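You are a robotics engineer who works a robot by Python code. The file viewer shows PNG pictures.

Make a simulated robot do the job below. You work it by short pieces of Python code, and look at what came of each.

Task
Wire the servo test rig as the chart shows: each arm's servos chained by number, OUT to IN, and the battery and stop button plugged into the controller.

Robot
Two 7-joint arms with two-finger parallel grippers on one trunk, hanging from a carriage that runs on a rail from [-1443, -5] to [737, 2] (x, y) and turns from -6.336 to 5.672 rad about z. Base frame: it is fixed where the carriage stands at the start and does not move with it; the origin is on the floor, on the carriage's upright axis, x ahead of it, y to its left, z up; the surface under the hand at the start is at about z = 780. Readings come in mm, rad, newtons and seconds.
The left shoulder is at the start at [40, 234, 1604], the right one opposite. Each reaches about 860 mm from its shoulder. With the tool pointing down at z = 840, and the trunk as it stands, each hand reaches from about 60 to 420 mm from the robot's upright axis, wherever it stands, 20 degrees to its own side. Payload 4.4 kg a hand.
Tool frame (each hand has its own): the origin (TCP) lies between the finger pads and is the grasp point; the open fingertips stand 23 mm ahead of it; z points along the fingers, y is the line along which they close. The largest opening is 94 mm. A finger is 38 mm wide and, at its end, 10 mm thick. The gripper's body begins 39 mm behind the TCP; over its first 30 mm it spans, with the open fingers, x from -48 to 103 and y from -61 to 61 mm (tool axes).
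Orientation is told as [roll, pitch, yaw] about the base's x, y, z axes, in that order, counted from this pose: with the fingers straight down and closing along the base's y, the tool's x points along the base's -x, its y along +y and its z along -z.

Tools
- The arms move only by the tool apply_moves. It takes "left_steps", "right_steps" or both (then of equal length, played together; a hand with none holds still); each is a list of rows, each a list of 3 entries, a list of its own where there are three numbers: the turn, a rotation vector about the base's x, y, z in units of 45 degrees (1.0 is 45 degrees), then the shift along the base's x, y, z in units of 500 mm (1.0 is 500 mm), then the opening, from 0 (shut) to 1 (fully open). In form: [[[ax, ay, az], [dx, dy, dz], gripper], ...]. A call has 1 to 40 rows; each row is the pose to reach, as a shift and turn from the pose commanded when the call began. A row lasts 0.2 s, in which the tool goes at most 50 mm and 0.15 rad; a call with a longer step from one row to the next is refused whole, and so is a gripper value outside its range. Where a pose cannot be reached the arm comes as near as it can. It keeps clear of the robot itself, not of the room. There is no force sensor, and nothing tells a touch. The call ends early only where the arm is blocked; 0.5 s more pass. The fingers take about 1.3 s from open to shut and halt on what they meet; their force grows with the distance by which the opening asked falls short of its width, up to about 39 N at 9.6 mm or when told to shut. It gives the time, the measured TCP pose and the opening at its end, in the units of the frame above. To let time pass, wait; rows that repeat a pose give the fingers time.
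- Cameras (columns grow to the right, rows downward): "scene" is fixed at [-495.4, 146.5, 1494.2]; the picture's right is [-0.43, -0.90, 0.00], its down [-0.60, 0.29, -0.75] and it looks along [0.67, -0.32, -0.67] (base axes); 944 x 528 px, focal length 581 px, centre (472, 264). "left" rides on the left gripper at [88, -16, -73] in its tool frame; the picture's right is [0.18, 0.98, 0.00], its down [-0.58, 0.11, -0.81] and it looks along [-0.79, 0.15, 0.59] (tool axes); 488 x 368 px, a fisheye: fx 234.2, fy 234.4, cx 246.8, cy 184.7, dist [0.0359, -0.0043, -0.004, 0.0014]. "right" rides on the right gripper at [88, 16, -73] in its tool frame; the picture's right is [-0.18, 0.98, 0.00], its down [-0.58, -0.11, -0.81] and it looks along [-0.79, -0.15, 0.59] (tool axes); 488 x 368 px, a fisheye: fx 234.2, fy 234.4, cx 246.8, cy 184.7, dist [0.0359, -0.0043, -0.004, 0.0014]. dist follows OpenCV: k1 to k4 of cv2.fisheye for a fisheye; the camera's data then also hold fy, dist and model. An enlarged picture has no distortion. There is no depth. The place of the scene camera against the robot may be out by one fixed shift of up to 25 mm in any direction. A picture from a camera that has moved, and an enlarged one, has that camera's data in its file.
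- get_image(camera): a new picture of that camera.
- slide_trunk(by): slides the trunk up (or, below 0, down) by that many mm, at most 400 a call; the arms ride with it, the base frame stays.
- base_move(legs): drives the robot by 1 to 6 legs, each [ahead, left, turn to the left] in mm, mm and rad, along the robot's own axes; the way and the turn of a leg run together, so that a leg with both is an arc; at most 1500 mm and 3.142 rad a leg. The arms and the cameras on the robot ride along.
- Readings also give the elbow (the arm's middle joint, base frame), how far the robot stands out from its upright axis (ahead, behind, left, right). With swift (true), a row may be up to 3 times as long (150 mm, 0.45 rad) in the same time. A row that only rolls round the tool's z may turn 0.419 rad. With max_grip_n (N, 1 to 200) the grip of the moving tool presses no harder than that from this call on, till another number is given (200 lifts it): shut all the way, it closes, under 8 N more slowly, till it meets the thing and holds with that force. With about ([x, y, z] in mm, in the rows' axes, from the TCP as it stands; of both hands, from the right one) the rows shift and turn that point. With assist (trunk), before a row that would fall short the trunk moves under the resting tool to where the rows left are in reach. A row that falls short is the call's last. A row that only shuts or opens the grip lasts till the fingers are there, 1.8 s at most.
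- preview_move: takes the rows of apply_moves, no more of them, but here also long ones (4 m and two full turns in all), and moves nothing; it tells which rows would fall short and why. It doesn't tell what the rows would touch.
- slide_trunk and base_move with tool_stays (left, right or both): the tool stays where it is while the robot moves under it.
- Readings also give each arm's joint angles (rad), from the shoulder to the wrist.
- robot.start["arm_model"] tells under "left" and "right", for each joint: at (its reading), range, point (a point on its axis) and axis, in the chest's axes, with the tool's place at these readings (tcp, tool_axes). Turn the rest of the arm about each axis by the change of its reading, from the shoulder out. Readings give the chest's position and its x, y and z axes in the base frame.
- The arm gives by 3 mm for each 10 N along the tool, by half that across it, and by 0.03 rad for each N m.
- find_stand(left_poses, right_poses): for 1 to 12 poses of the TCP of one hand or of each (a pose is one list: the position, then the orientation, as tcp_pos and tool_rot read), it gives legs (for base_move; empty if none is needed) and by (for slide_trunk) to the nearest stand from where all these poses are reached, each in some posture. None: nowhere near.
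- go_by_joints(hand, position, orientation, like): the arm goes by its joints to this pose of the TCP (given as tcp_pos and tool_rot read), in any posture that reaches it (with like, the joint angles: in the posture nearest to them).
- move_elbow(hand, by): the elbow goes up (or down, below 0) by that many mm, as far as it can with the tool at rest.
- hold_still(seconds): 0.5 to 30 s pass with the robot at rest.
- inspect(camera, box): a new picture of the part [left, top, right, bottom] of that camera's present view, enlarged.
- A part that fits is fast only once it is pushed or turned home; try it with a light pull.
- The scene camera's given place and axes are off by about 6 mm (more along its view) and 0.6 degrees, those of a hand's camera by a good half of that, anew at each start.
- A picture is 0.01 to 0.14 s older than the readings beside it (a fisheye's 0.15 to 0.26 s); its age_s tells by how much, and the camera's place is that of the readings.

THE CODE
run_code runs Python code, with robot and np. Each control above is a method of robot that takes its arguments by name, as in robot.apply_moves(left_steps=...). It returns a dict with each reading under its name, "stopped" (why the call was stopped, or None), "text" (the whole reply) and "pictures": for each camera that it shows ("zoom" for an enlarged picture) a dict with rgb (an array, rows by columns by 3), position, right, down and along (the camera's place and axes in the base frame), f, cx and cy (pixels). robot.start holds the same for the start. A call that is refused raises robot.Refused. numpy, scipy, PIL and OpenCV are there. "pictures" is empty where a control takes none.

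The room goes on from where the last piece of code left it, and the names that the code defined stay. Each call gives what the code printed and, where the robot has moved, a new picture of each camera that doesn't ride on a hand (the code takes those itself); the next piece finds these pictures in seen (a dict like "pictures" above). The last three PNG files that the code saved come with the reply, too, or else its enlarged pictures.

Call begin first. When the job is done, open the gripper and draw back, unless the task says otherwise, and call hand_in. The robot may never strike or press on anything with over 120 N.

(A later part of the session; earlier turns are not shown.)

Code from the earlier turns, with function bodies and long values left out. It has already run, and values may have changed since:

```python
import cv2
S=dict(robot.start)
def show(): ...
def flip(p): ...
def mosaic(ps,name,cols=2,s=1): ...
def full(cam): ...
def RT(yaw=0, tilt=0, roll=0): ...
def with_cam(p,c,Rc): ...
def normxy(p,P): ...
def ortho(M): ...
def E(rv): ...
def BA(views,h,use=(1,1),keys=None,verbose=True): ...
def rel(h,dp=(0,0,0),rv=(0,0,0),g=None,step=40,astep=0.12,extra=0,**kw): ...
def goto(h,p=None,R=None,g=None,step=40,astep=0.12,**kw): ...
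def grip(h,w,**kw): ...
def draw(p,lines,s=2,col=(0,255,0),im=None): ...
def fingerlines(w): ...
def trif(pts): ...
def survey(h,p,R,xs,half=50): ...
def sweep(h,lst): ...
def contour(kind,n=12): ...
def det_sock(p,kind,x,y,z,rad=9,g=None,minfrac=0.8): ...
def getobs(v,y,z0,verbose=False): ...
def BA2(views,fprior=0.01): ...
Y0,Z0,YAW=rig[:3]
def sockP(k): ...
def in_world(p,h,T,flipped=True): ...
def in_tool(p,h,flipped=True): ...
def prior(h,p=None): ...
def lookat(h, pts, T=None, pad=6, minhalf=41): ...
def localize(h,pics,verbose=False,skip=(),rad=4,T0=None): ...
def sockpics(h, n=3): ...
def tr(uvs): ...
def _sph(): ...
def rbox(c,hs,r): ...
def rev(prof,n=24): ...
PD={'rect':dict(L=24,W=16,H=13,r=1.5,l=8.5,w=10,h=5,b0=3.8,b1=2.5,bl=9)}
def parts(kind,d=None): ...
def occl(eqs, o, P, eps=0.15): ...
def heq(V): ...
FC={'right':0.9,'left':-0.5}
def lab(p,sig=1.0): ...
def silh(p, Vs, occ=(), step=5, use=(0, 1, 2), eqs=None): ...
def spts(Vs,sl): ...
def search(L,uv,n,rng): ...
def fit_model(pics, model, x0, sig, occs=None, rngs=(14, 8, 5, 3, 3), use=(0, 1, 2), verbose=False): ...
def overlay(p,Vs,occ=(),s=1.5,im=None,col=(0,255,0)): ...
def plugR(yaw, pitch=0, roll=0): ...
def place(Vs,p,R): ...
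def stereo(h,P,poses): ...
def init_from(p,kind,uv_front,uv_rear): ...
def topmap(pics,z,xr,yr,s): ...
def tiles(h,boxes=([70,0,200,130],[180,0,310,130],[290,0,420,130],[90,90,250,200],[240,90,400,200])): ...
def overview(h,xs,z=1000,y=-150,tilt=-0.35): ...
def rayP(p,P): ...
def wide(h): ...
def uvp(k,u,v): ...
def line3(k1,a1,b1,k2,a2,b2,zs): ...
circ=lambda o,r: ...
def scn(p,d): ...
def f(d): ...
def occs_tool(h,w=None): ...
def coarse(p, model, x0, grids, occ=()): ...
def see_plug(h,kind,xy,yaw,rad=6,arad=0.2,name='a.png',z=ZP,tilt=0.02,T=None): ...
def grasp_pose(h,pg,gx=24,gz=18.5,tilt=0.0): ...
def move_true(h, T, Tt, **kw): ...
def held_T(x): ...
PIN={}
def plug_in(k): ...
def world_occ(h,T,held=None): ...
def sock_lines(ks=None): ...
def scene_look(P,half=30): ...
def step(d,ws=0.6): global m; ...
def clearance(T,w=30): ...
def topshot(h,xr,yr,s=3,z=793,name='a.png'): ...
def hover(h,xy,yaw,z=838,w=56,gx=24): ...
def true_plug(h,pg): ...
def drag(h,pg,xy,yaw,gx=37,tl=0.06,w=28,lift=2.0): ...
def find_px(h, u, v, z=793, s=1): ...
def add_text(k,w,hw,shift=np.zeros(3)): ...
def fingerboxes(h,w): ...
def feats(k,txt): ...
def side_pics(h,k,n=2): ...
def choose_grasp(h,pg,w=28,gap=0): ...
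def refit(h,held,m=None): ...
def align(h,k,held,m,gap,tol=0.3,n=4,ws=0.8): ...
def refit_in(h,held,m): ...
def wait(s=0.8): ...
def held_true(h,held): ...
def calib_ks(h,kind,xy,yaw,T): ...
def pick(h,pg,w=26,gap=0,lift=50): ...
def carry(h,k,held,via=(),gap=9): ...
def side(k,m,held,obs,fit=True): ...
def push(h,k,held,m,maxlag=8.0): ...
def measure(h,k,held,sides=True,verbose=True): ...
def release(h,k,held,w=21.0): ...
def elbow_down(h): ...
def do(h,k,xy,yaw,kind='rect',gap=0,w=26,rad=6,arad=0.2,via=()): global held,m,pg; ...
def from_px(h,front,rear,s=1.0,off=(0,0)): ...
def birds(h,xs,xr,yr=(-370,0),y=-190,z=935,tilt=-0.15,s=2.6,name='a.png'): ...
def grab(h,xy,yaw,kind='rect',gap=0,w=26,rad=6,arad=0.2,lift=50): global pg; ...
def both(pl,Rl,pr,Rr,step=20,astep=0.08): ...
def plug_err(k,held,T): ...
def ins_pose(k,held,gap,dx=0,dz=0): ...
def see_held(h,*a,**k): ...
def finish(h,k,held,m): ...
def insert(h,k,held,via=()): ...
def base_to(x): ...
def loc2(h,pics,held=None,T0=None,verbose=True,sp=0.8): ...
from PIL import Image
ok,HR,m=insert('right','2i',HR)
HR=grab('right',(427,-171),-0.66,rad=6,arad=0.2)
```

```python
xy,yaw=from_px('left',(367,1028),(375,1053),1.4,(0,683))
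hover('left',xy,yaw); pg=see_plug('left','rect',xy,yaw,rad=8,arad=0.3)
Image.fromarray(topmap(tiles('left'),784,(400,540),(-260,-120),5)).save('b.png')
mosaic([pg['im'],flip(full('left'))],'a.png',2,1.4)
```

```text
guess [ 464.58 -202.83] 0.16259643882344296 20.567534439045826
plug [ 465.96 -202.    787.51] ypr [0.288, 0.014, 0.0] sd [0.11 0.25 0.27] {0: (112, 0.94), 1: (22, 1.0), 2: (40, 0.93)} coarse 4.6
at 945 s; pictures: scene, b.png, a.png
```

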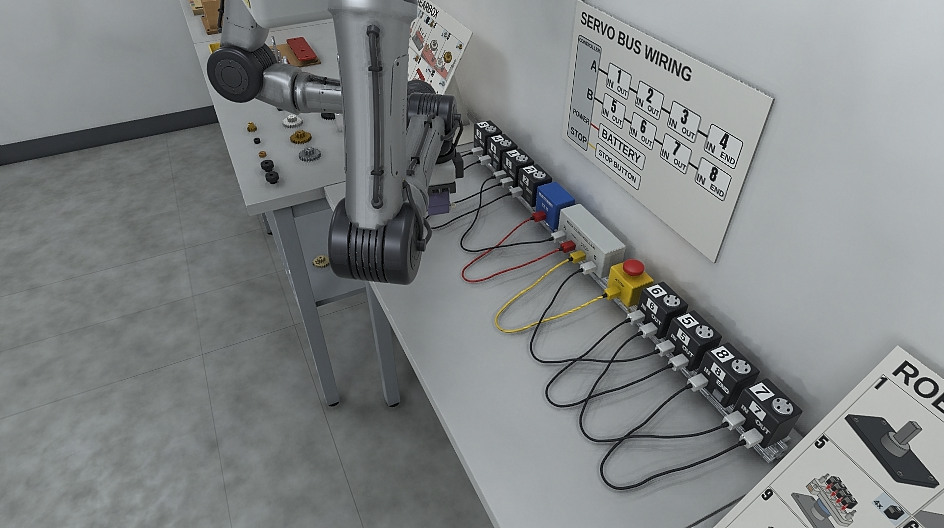

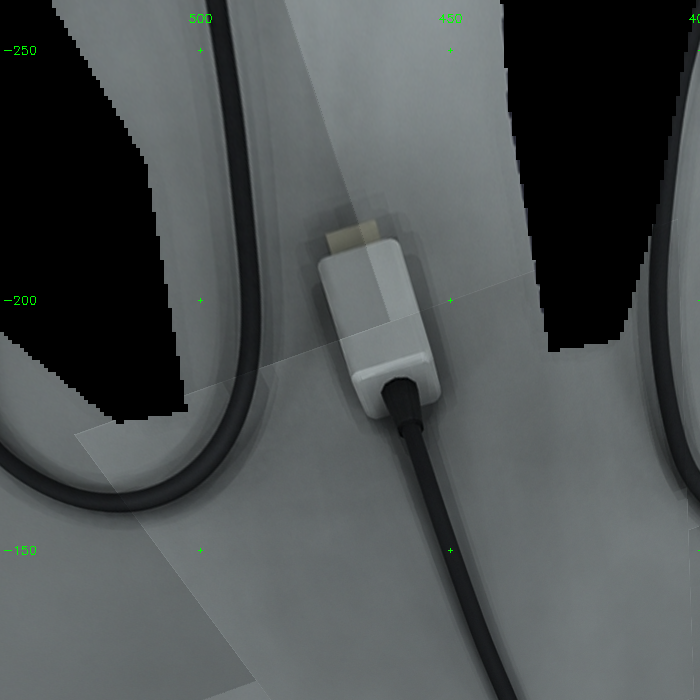

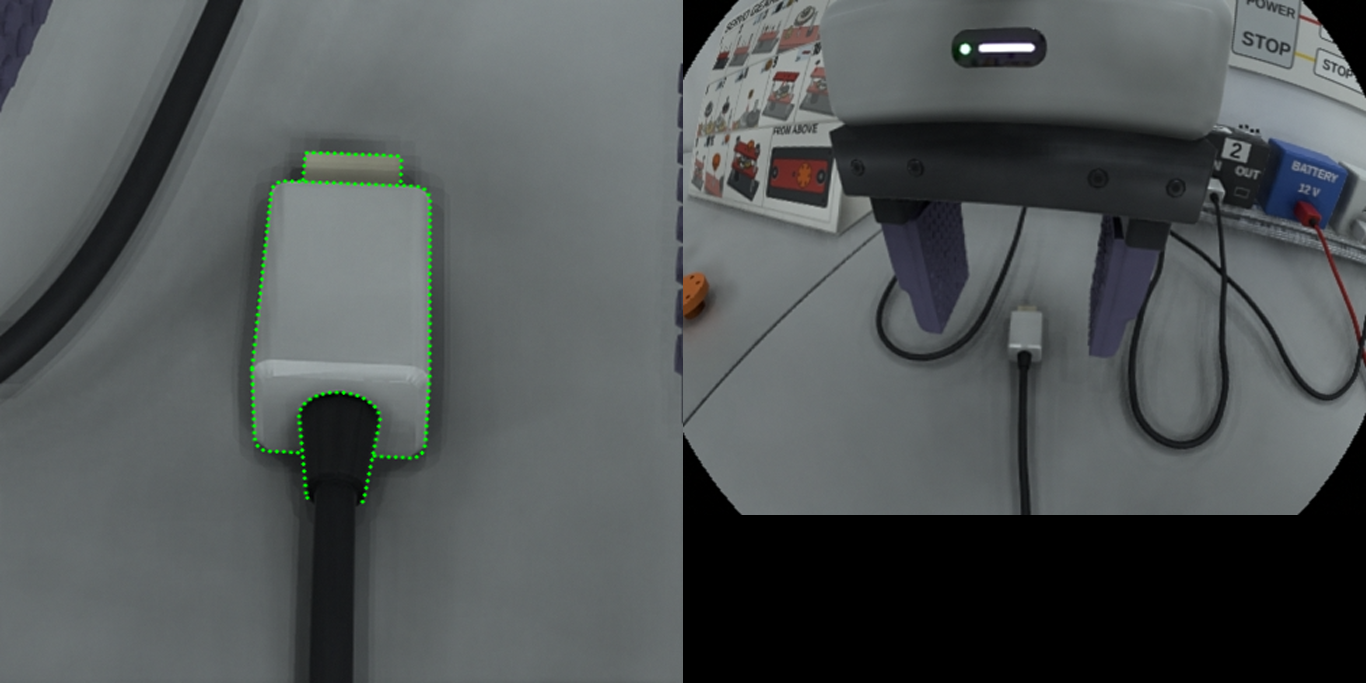

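```python
HL=pick('left',pg,w=24,gap=0.5,lift=50)
both([510,-180,930],RT(0),[335,-180,930],RT(0),step=15,astep=0.06)
both([555,-285,920],RT(0),[335,-285,920],RT(0),step=15)
print(clearance((np.array([568,-305,868.]),RT(0)),16))
both([568,-303,870],RT(0),[329,-303,870],RT(0),step=12); wait(0.5)
show()
mosaic(HL['ims'][:2]+[flip(full('left')),flip(full('right'))],'a.png',2,1.4)
```

```text
grasp 24 18.5 0 (125.8, 119.3)
held [-24.58  -0.84  21.08] ypr [0.003, 0.014, 0.009] sd [0.26 0.04 0.2 ] [0.002, 0.004, 0.006] {0: (134, 0.93), 1: (23, 1.0), 2: (48, 0.81)}
held [-23.95  -1.74  18.85] ypr [0.004, 0.015, 0.01] sd [0.26 0.04 0.2 ] [0.002, 0.005, 0.006] {0: (136, 0.9), 1: (24, 1.0), 2: (48, 0.75)}
width 14.5
held [-23.99  -0.72  18.84] ypr [0.001, 0.008, 0.002] sd [0.19 0.07 0.14] [0.003, 0.004, 0.007] {0: (36, 0.89), 1: (15, 0.73), 2: (48, 0.83)}
(33.4, 17.0)
t 958.5
left_tcp_pos [567.6, -302.7, 870.0]
left_tool_rot [-0.004, 0.002, -1.567]
left_grip_width 14.5
left_joint angles [-0.155, 0.278, -0.403, 1.894, 0.194, -1.637, 0.447]
left_elbow [703.1, -5.9, 1039.5]
right_tcp_pos [327.7, -301.7, 868.8]
right_tool_rot [0.004, 0.002, -1.57]
right_grip_width 14.8
right_joint angles [0.059, 0.237, -0.834, 1.784, 0.206, -1.646, 0.874]
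right_elbow [79.9, -88.9, 1035.6]
robot x, y, heading [381.4, -1.5, -1.549]
stands out [359.0, 94.0, 396.0, 372.0]
chest position [378.2, 0.4, 1404.2]
trunk travel left (down, up) [-541.0, 229.0]
at 959 s; pictures: scene, a.png
```

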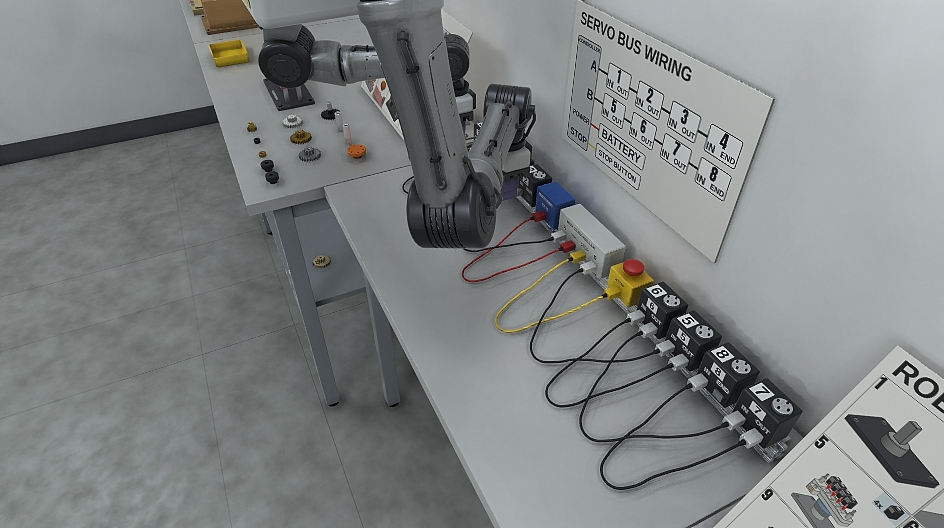

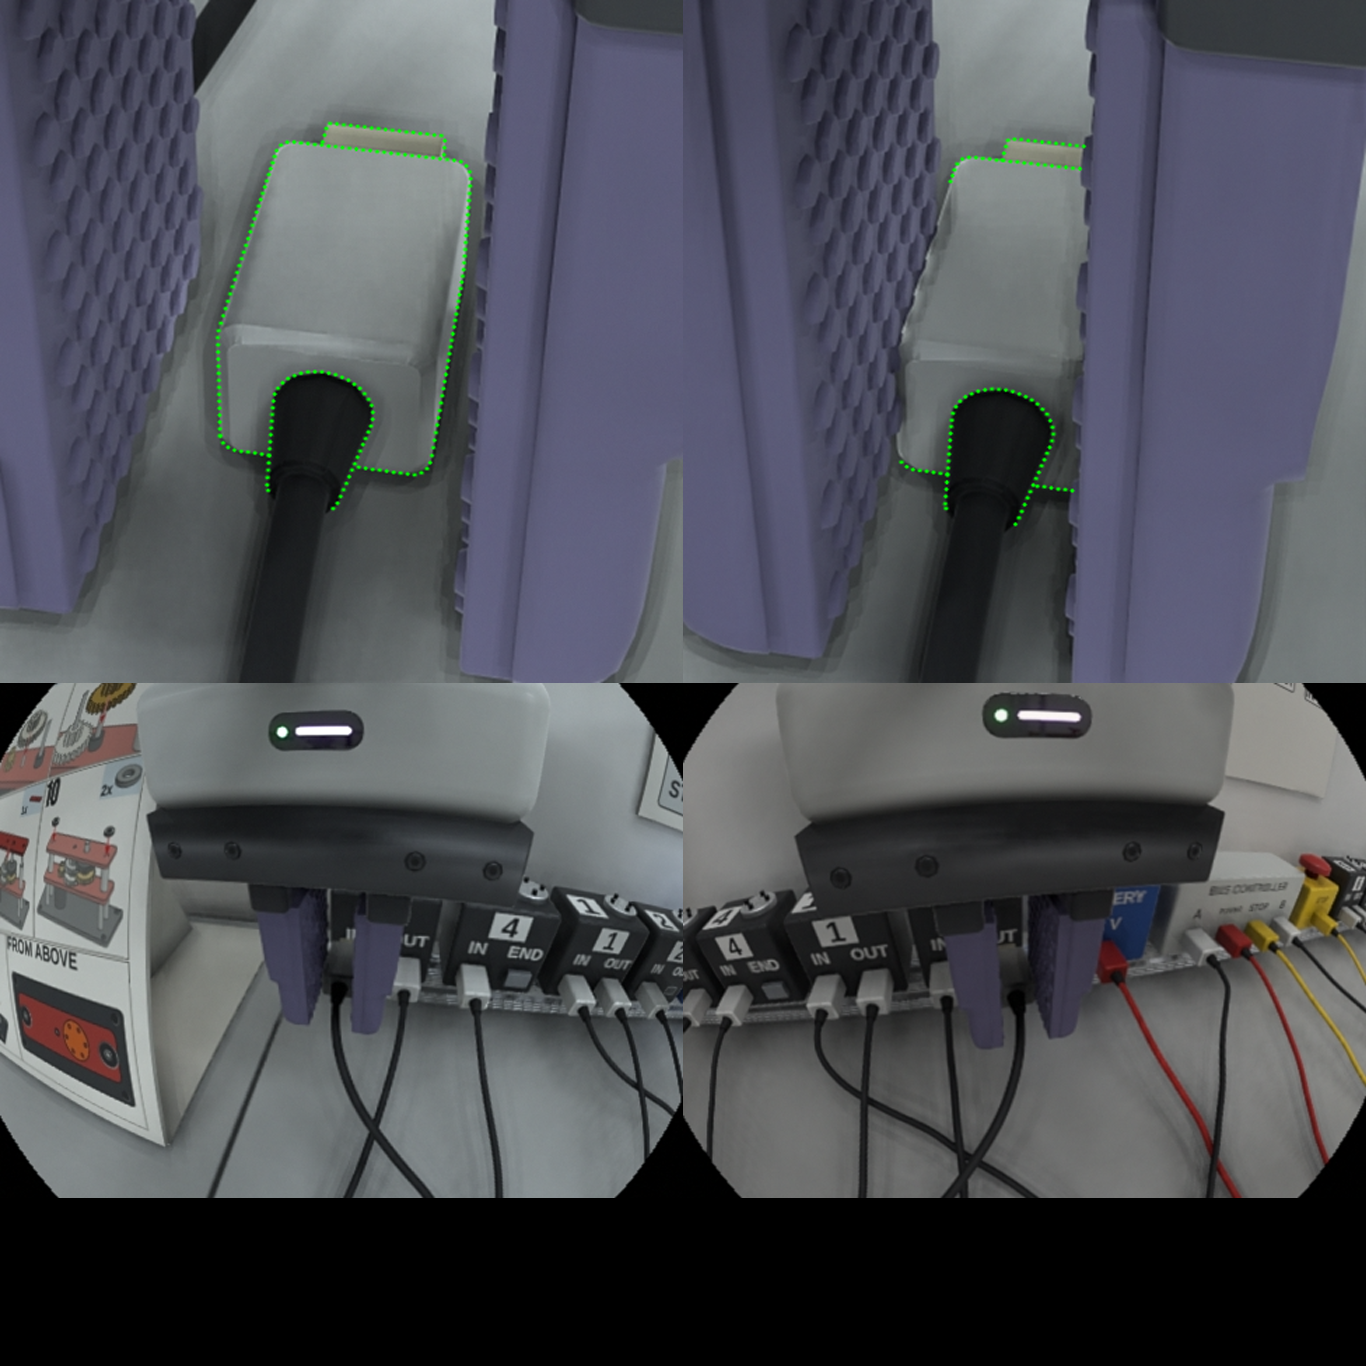

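```python
ok,HR,m=insert('right','2o',HR); print(ok)
```

```text
held [-23.74   0.97  17.81] ypr [-0.008, 0.015, -0.002] sd [0.11 0.06 0.09] [0.002, 0.003, 0.004] {0: (62, 0.6), 1: (16, 1.0), 2: (52, 1.0)}
clear (10.9, 257.4) (5.4, 257.4)
   tip-socket [-1.17 12.22 18.5 ] ang [-2. -1.  1.] inl 229 / 232 sd [0.07 0.06 0.08]
loc 2o:24/24 2o':19/19 1o':36/36 bat':16/16 T [ 327.26 -316.6   839.42] corr [-0.56 -0.37 -0.96] sd [0.08 0.09 0.09]
   tip-socket [-0.11  9.22  0.29] ang [-4. -1.  1.] inl 95 / 95 sd [0.08 0.09 0.09]
held [-23.8    0.95  17.72] ypr [-0.007, 0.008, -0.003] sd [0.11 0.06 0.09] [0.002, 0.003, 0.004] {0: (52, 0.69), 1: (15, 0.87), 2: (48, 1.0)}
   tip-socket [0.88 2.96 0.62] ang [4. 3. 1.] inl 190 / 199 sd [0.06 0.05 0.07]
   tip-socket [ 0.8   2.98 -0.53] ang [2. 3. 1.] inl 159 / 169 sd [0.06 0.06 0.07]
   tip-socket [-0.11  3.53  0.45] ang [4. 3. 0.] inl 162 / 171 sd [0.07 0.06 0.07]
   tip-socket [ 0.01  3.47 -0.59] ang [ 3.  4. -0.] inl 135 / 146 sd [0.07 0.06 0.08]
   tip-socket [-0.08  3.52  0.28] ang [ 3.  4. -0.] inl 154 / 162 sd [0.07 0.06 0.07]
held [-23.8    0.95  17.71] ypr [-0.007, 0.008, -0.003] sd [0.12 0.07 0.09] [0.002, 0.004, 0.004] {0: (45, 0.82), 1: (15, 0.13), 2: (48, 1.0)}
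   step 3.0 depth -0.78 x -0.40 z 0.06 lag [ 0.31 -0.28  0.23] inl 189/199
   step 3.0 depth 0.98 x 0.09 z 0.08 lag [-0.12 -1.48  0.15] inl 220/226
   step 3.0 depth 2.26 x 0.05 z 0.09 lag [ 0.01 -3.17  0.07] inl 226/228
   step 3.0 depth 3.15 x 0.10 z 0.09 lag [-0.12 -5.21 -0.03] inl 224/230
   step 1.5 depth 5.83 x -0.04 z 0.09 lag [ 0.11 -4.06  0.01] inl 242/249
   step 1.5 depth 7.23 x 0.01 z 0.02 lag [-0.02 -4.21  0.21] inl 248/254
   step 1.5 depth 7.61 x 0.04 z -0.01 lag [-0.03 -5.17  0.04] inl 247/254
   pull test: depth 7.61 -> 7.61 [-0.05  1.81  0.28]
SEATED 2o front gap -0.31 [ 0.1  -7.5   0.24] [ 4.  5. -3.] {0: (107, 0.81), 2: (52, 1.0)}
True
at 984 s; pictures: scene, a.png
```

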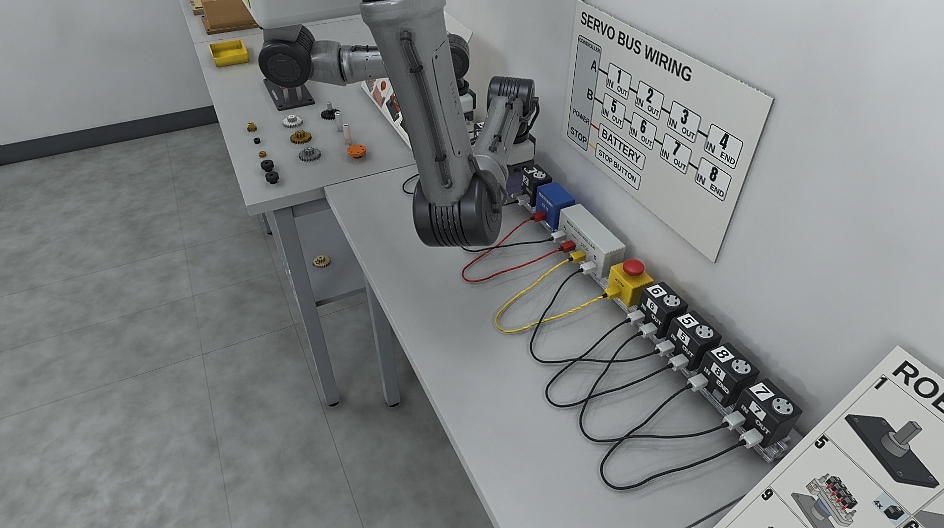

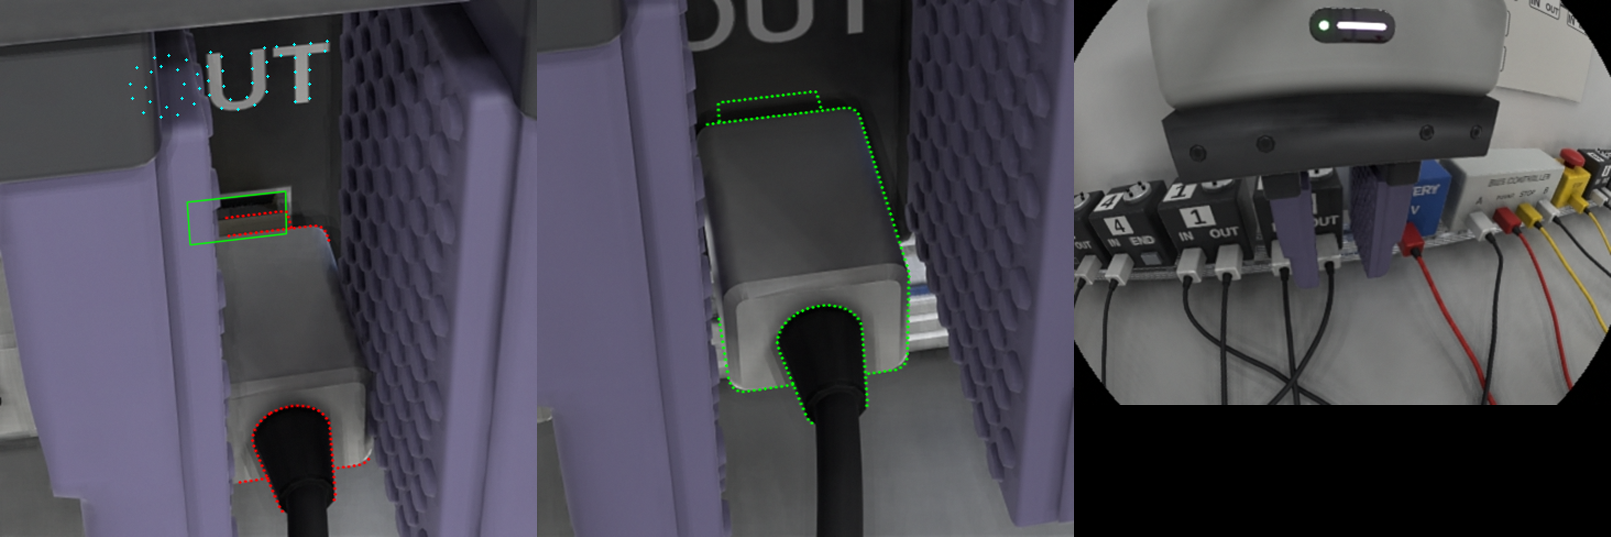

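```python
goto('right',[320,-270,915],RT(0),step=20)
ok,HL,m=insert('left','3i',HL); print(ok)
```

```text
held [-24.01  -0.72  18.83] ypr [0.001, 0.006, 0.002] sd [0.12 0.06 0.09] [0.002, 0.003, 0.004] {0: (36, 0.78), 1: (15, 0.73), 2: (48, 0.98)}
clear (11.9, 15.8) (6.1, 15.8)
   tip-socket [ 1.13 12.38 19.21] ang [-2. -2.  3.] inl 161 / 161 sd [0.07 0.15 0.12]
loc 3i:16/16 3i':26/26 4i':57/57 3o':34/34 T [ 568.62 -316.25  842.01] corr [ 0.19 -0.51  0.81] sd [0.07 0.13 0.12]
   tip-socket [-0.33  8.7   1.37] ang [-1. -2.  3.] inl 133 / 133 sd [0.07 0.13 0.12]
held [-24.02  -0.71  18.84] ypr [0.001, 0.007, 0.002] sd [0.12 0.06 0.09] [0.002, 0.004, 0.004] {0: (35, 0.77), 1: (14, 0.64), 2: (46, 1.0)}
   tip-socket [-0.54  3.13 -0.4 ] ang [-2. -3.  2.] inl 160 / 163 sd [0.06 0.13 0.1 ]
   tip-socket [0.5  2.99 0.73] ang [-1. -3.  2.] inl 149 / 154 sd [0.06 0.13 0.1 ]
   tip-socket [-1.06  2.34 -0.64] ang [-1. -3.  1.] inl 156 / 163 sd [0.06 0.12 0.1 ]
   tip-socket [0.39 2.99 0.51] ang [-1. -2.  2.] inl 145 / 153 sd [0.06 0.13 0.1 ]
   tip-socket [ 0.33  2.91 -0.52] ang [-3. -3.  2.] inl 155 / 155 sd [0.06 0.13 0.1 ]
held [-24.03  -0.71  18.83] ypr [0.001, 0.006, 0.002] sd [0.12 0.07 0.09] [0.003, 0.004, 0.004] {0: (35, 0.83), 1: (14, 0.64), 2: (46, 1.0)}
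   step 3.0 depth 0.02 x -0.40 z 0.14 lag [ 0.71 -0.2  -0.61] inl 149/149
   step 3.0 depth 0.51 x -0.35 z 0.43 lag [ 0.71 -2.63 -1.02] inl 144/150
   step 3.0 depth 2.33 x -0.25 z 0.46 lag [ 0.66 -3.76 -1.14] inl 138/151
   step 1.5 depth 2.69 x -0.25 z 0.43 lag [ 0.61 -4.94 -1.04] inl 139/152
   step 1.5 depth 6.18 x -0.24 z 0.46 lag [ 0.65 -2.99 -1.01] inl 147/158
   step 3.0 depth 6.94 x -0.23 z 0.42 lag [ 0.59 -5.11 -1.13] inl 149/162
   step 1.5 depth 6.97 x -0.24 z 0.37 lag [ 0.55 -6.52 -1.17] inl 150/163
   pull test: depth 6.97 -> 6.98 [ 0.58  1.74 -0.79]
SEATED 3i front gap -0.09 [-0.17 -7.28  0.25] [-8. -2.  2.] {0: (135, 0.78), 2: (49, 1.0)}
True
at 1012 s; pictures: scene, a.png
```

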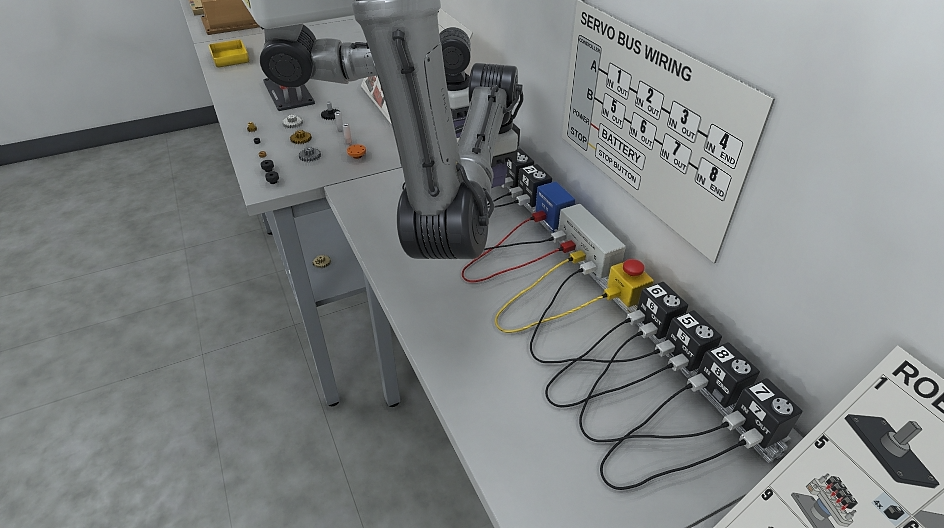

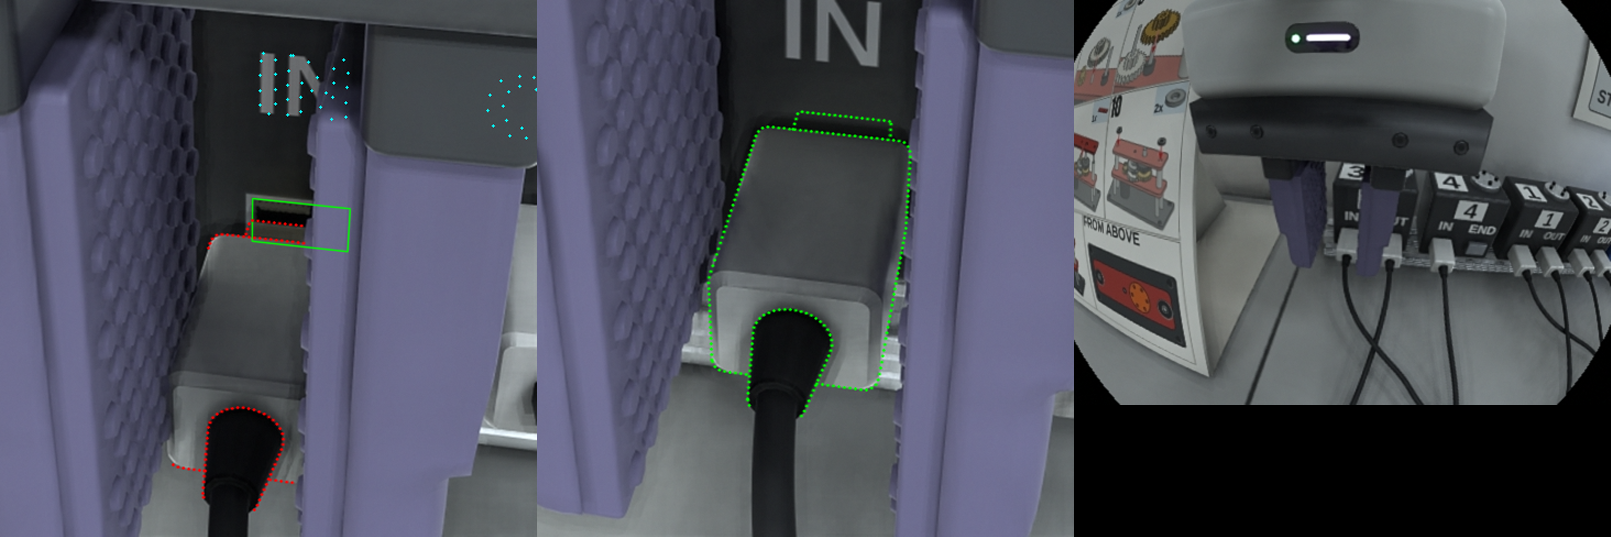

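```python
goto('left',[560,-265,915],RT(0),step=20)
goto('right',[250,-230,925],RT(0),step=20,g=1.0)
ims=[]
for x,ks in [(535,['3i','3o','4i']),(410,['1i','1o','2i','2o'])]:
    goto('left',[x,-265,865],RT(0),g=1.0,step=20); wait(0.8)
    P=[sockP(k)+d for k in ks for d in ([0,0,25],[0,30,-8])]
    ims.append(flip(lookat('left',P,pad=14)))
    ims.append(flip(full('left')))
mosaic(ims,'a.png',2,1.4)
```

```text
at 1019 s; pictures: scene, a.png
```

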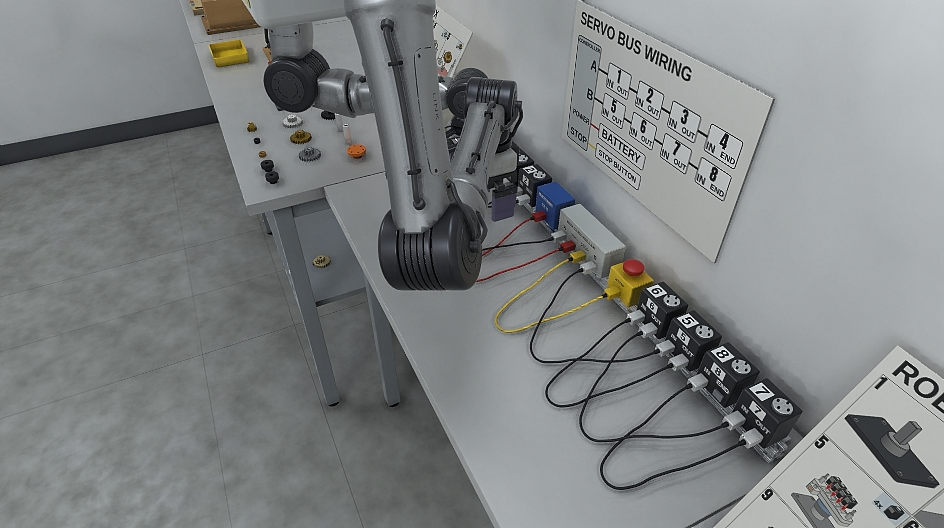

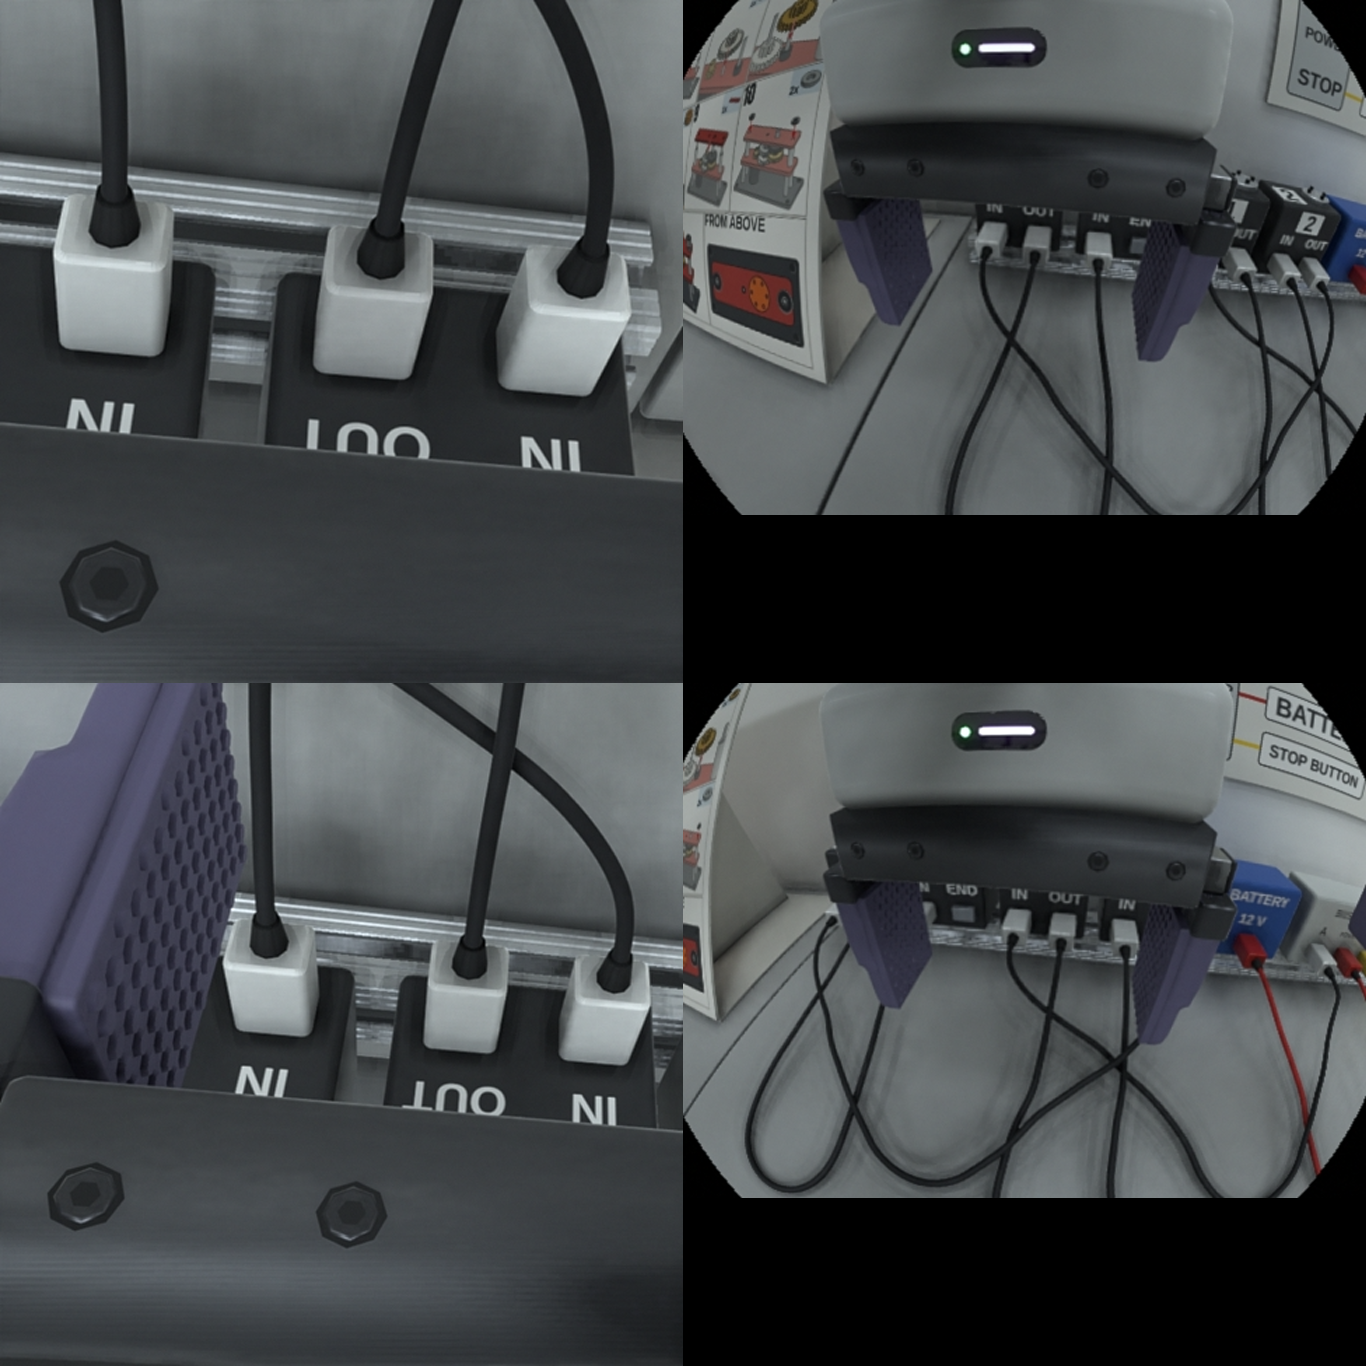

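```python
CHK={}
def recheck(h,ks,x):
    goto(h,[x,-283,864],RT(0),g=70/94,step=20); wait(0.9)
    pics=[lookat(h,[sockP(k)+[0,0,20],sockP(k)+[0,34,-8]],pad=6) for k in ks]
    T,info,sd=loc2(h,pics,None,verbose=False); n=np.sum(list(info.values()) or [(0,0)],0); ims=[]
    occ=[heq(V@T[1].T+T[0]) for V in fingerboxes(h,S[h+'_grip_width'])]
    for k,pic in zip(ks,pics):
        Vs0=parts(PIN[k]); mdl=lambda x,i:place(Vs0,x[:3],plugR(*x[3:6])); w=in_world(pic,h,T)
        x0=np.r_[sockP(k),YAW,0,0]
        x_,s_,q=fit_model([w],mdl,x0,[0.5,2.5,0.15,.01,.01,.01],[occ],rngs=(12,8,5,3,3),use=(0,2))
        d=x_[:3]-sockP(k); CHK[k]=d; print('%-5s gap %5.2f  dx %5.2f dz %5.2f'%(k,d[1],d[0],d[2]),'ypr',np.round(x_[3:],3),q,'loc',n)
        im=overlay(w,mdl(x_,0)[:1],occ,1) if False else np.ascontiguousarray(pic['rgb']).copy()
        cv2.putText(im,k,(8,30),0,1.0,(0,255,0),2); ims.append(im)
    return ims
goto('right',[150,-230,925],RT(0),step=25)
ims=recheck('left',['3i','3o'],550)+recheck('left',['4i'],495)+recheck('left',['1i','1o'],410)+recheck('left',['2i','2o'],340)
goto('left',[420,-240,925],RT(0),step=25)
ims+=recheck('right',['bat'],268)
mosaic(ims,'a.png',4,0.75)
```

```text
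3i    gap  0.26  dx -0.28 dz  0.05 ypr [ 0.  0. -0.] {0: (97, 0.74), 2: (35, 1.0)} loc [295 295]
3o    gap -0.34  dx -0.54 dz  0.06 ypr [ 0.01 -0.01 -0.  ] {0: (98, 0.71), 2: (33, 0.88)} loc [295 295]
4i    gap  0.64  dx -0.02 dz  0.03 ypr [ 0.01 -0.   -0.  ] {0: (97, 0.73), 2: (34, 1.0)} loc [188 188]
1i    gap -0.45  dx -0.09 dz  0.07 ypr [-0.   -0.01 -0.  ] {0: (96, 0.79), 2: (33, 1.0)} loc [364 364]
1o    gap -0.62  dx -0.12 dz  0.06 ypr [ 0.   -0.01  0.  ] {0: (97, 0.62), 2: (34, 0.97)} loc [364 364]
2i    gap -0.41  dx  0.13 dz  0.07 ypr [ 0.   -0.01 -0.  ] {0: (96, 0.81), 2: (34, 1.0)} loc [347 347]
2o    gap -0.34  dx -0.12 dz  0.06 ypr [0. 0. 0.] {0: (97, 0.69), 2: (33, 1.0)} loc [347 347]
bat   gap -0.50  dx -0.04 dz  0.07 ypr [ 0.01 -0.    0.01] {0: (99, 0.84), 2: (35, 0.94)} loc [62 62]
at 1034 s; pictures: scene, a.png
```

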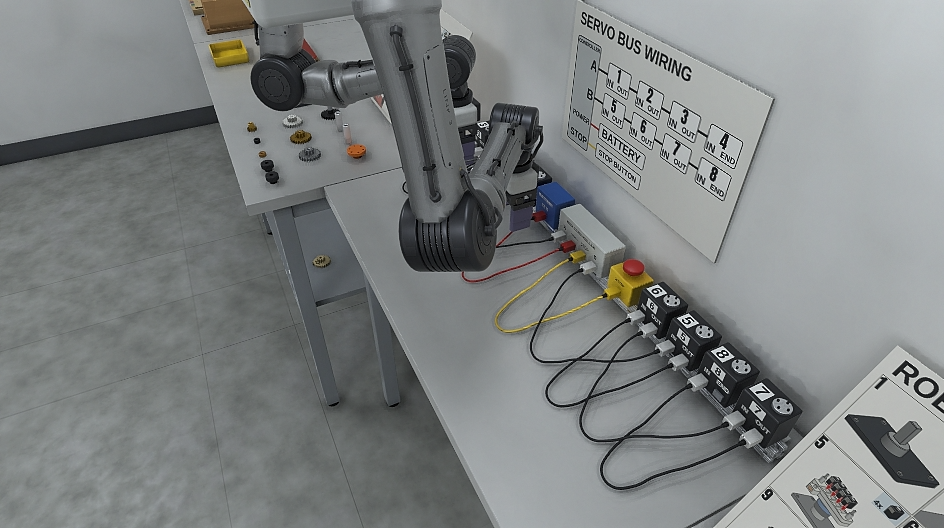

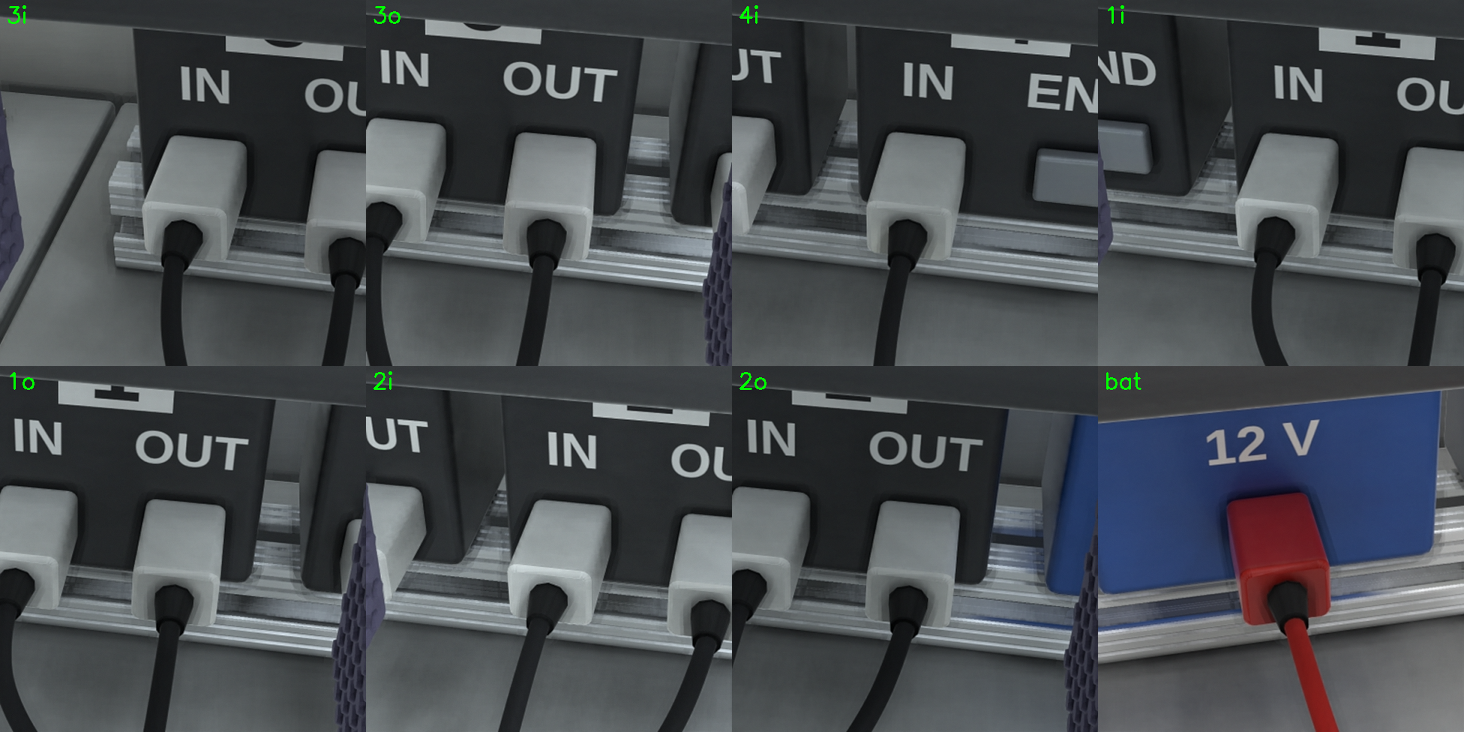

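```python
def recheck(h,ks,x,y=-283,z=864,w=70,R=None):
    goto(h,[x,y,z],RT(0) if R is None else R,g=w/94,step=20); wait(0.9)
    pics=[lookat(h,[sockP(k)+[0,0,20],sockP(k)+[0,34,-8]],pad=6) for k in ks]
    T,info,sd=loc2(h,pics,None,verbose=False); n=np.sum(list(info.values()) or [(0,0)],0); ims=[]
    occ=[heq(V@T[1].T+T[0]) for V in fingerboxes(h,S[h+'_grip_width'])]
    for k,pic in zip(ks,pics):
        Vs0=parts(PIN[k]); mdl=lambda x,i:place(Vs0,x[:3],plugR(*x[3:6])); w_=in_world(pic,h,T)
        x0=np.r_[sockP(k),YAW,0,0]
        x_,s_,q=fit_model([w_],mdl,x0,[0.5,2.5,0.15,.01,.01,.01],[occ],rngs=(12,8,5,3,3),use=(0,2))
        d=x_[:3]-sockP(k); CHK[k]=d; print('%-5s gap %5.2f  dx %5.2f dz %5.2f'%(k,d[1],d[0],d[2]),'ypr',np.round(x_[3:],3),q,'loc',n)
        im=overlay(w_,mdl(x_,0),occ,1)
        cv2.putText(im,k,(8,30),0,1.0,(0,255,0),2); ims.append(im)
    print(' --',info)
    return ims
goto('right',[200,-230,925],RT(0),step=25)
ims=recheck('left',['3i','3o','4i'],533,w=94)+recheck('left',['4i','1i'],464,w=94)+recheck('left',['3o','4i'],520,y=-300,z=868,w=70)
mosaic(ims,'a.png',3,1.0)
```

```text
3i    gap  0.09  dx -0.31 dz  0.04 ypr [ 0.01 -0.   -0.  ] {0: (94, 0.72), 2: (33, 1.0)} loc [448 448]
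3o    gap -0.41  dx -0.40 dz  0.06 ypr [ 0.02 -0.01 -0.01] {0: (96, 0.81), 2: (33, 1.0)} loc [448 448]
4i    gap  0.74  dx  0.08 dz  0.03 ypr [-0.   -0.    0.01] {0: (95, 0.71), 2: (33, 1.0)} loc [448 448]
 -- {"3i'": (130, 130), "3o'": (196, 196), "4i'": (64, 64), "4e'": (58, 58)}
4i    gap  0.55  dx -0.08 dz  0.01 ypr [ 0.01 -0.01 -0.  ] {0: (94, 0.71), 2: (33, 1.0)} loc [335 335]
1i    gap -0.57  dx  0.04 dz  0.07 ypr [ 0.   -0.01  0.01] {0: (95, 0.77), 2: (33, 1.0)} loc [335 335]
 -- {"4i'": (64, 64), "4e'": (114, 114), "3o'": (58, 58), "1i'": (65, 65), "1o'": (34, 34)}
3o    gap -0.36  dx -0.43 dz  0.05 ypr [ 0.02 -0.01 -0.  ] {0: (103, 0.87), 2: (37, 0.84)} loc [254 254]
4i    gap  0.51  dx -0.06 dz  0.05 ypr [-0. -0.  0.] {0: (105, 0.69), 2: (38, 1.0)} loc [254 254]
 -- {"3i'": (45, 45), "3o'": (134, 134), "4i'": (64, 64), "4e'": (11, 11)}
at 1042 s; pictures: scene, a.png
```

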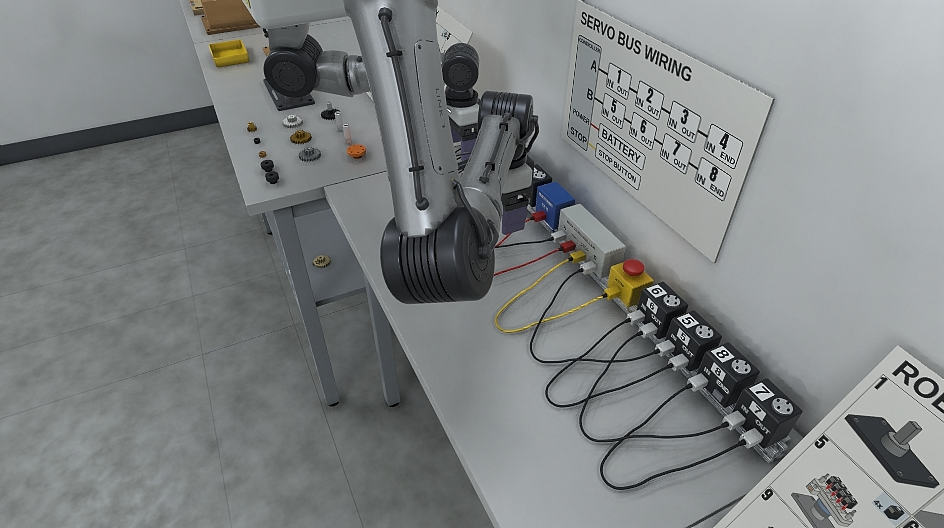

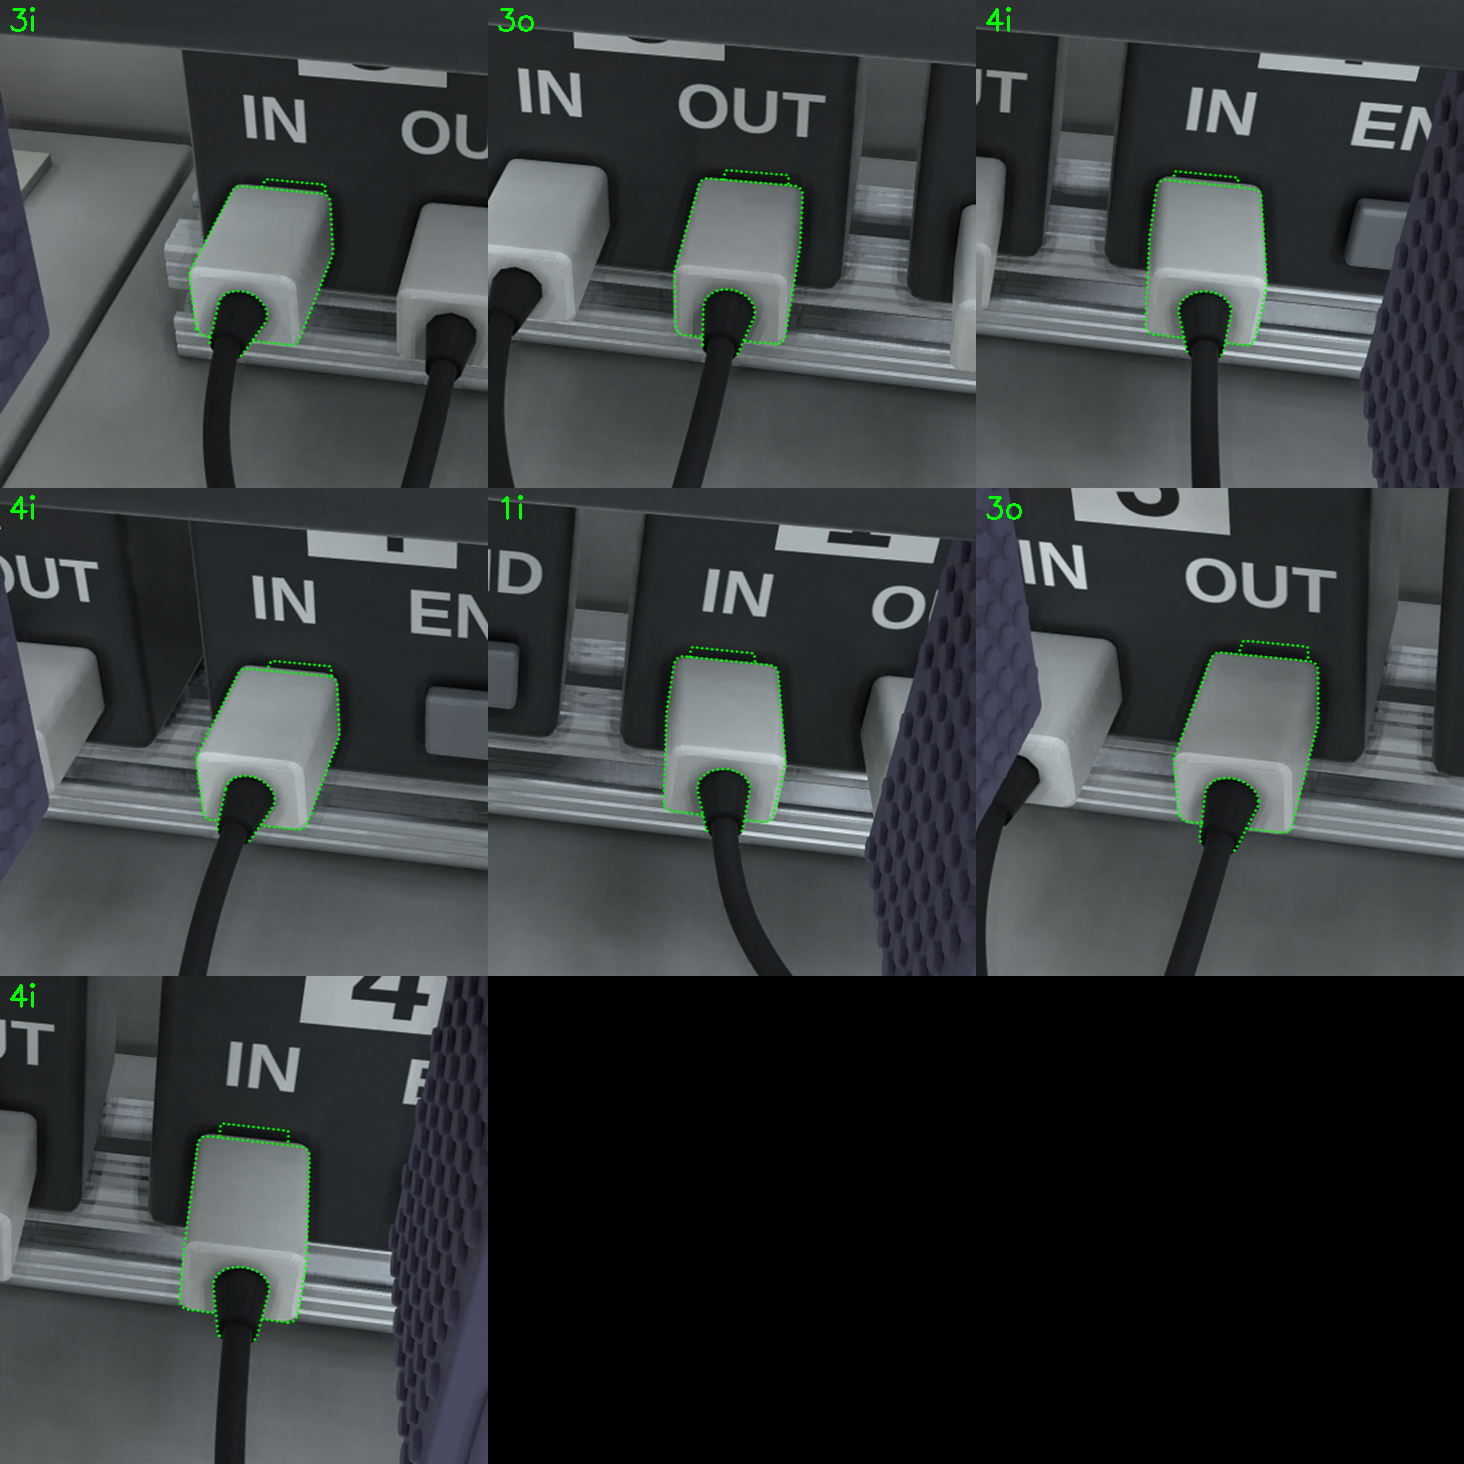

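```python
def regrip_approach(h,k):
    kind=PIN[k]; l=PD[kind]['l']; hd=dict(x=np.array([-24.3,FC[h],18.5,0,0,0.]),kind=kind,h=h)
    Tt=ins_pose(k,hd,-l); print('clear',clearance(Tt,22))
    goto(h,[Tt[0][0],-295,872],Tt[1],g=22/94,step=15); wait(0.5)
    goto(h,Tt[0]+[0,4,21],Tt[1],step=8); wait(0.8)
    m=measure(h,k,hd,verbose=False)
    rel(h,np.array([0,-l+1.5,17])-m['e'],step=4); wait(0.5); rel(h,[0,0,-17],step=4); wait(0.9)
    m=measure(h,k,hd,verbose=False)
    rel(h,(np.array([0,-l,0])-m['e'])*[0.7,1,0.8],step=2); wait(0.9)
    m=measure(h,k,hd,verbose=False)
    x0=hd['x'].copy(); x0[:3]-=m['T'][1].T@(m['e']+[0,l,-0.2])
    h2=see_held(h,kind,x0,[1.5,0.7,1.2,.01,.02,.02],docoarse=False)
    print('plug vs socket',plug_err(k,h2,m['T']))
    return h2,m
HL,m=regrip_approach('left','4i')
mosaic([HL['im'],m['ims'][0],flip(full('left'))],'a.png',3,1.1)
```

```text
clear (6.5, 85.9)
   tip-socket [-0.03 -3.9  20.93] ang [ 1. -2. -2.] inl 191 / 191 sd [0.07 0.06 0.07]
   tip-socket [-0.32 -4.77 -0.07] ang [ 1. -2. -2.] inl 191 / 217 sd [0.05 0.05 0.06]
   tip-socket [ 0.41 -6.69 -0.15] ang [ 1. -2. -3.] inl 200 / 227 sd [0.05 0.05 0.06]
held [-24.93  -1.04  18.24] ypr [0.003, -0.025, 0.005] sd [0.29 0.07 0.21] [0.003, 0.005, 0.007] {0: (113, 0.77), 1: (24, 0.0), 2: (48, 1.0)}
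plug vs socket (array([ 0.09, -7.32,  0.29]), array([-0.02, -0.01,  0.  ]))
at 1051 s; pictures: scene, a.png
```

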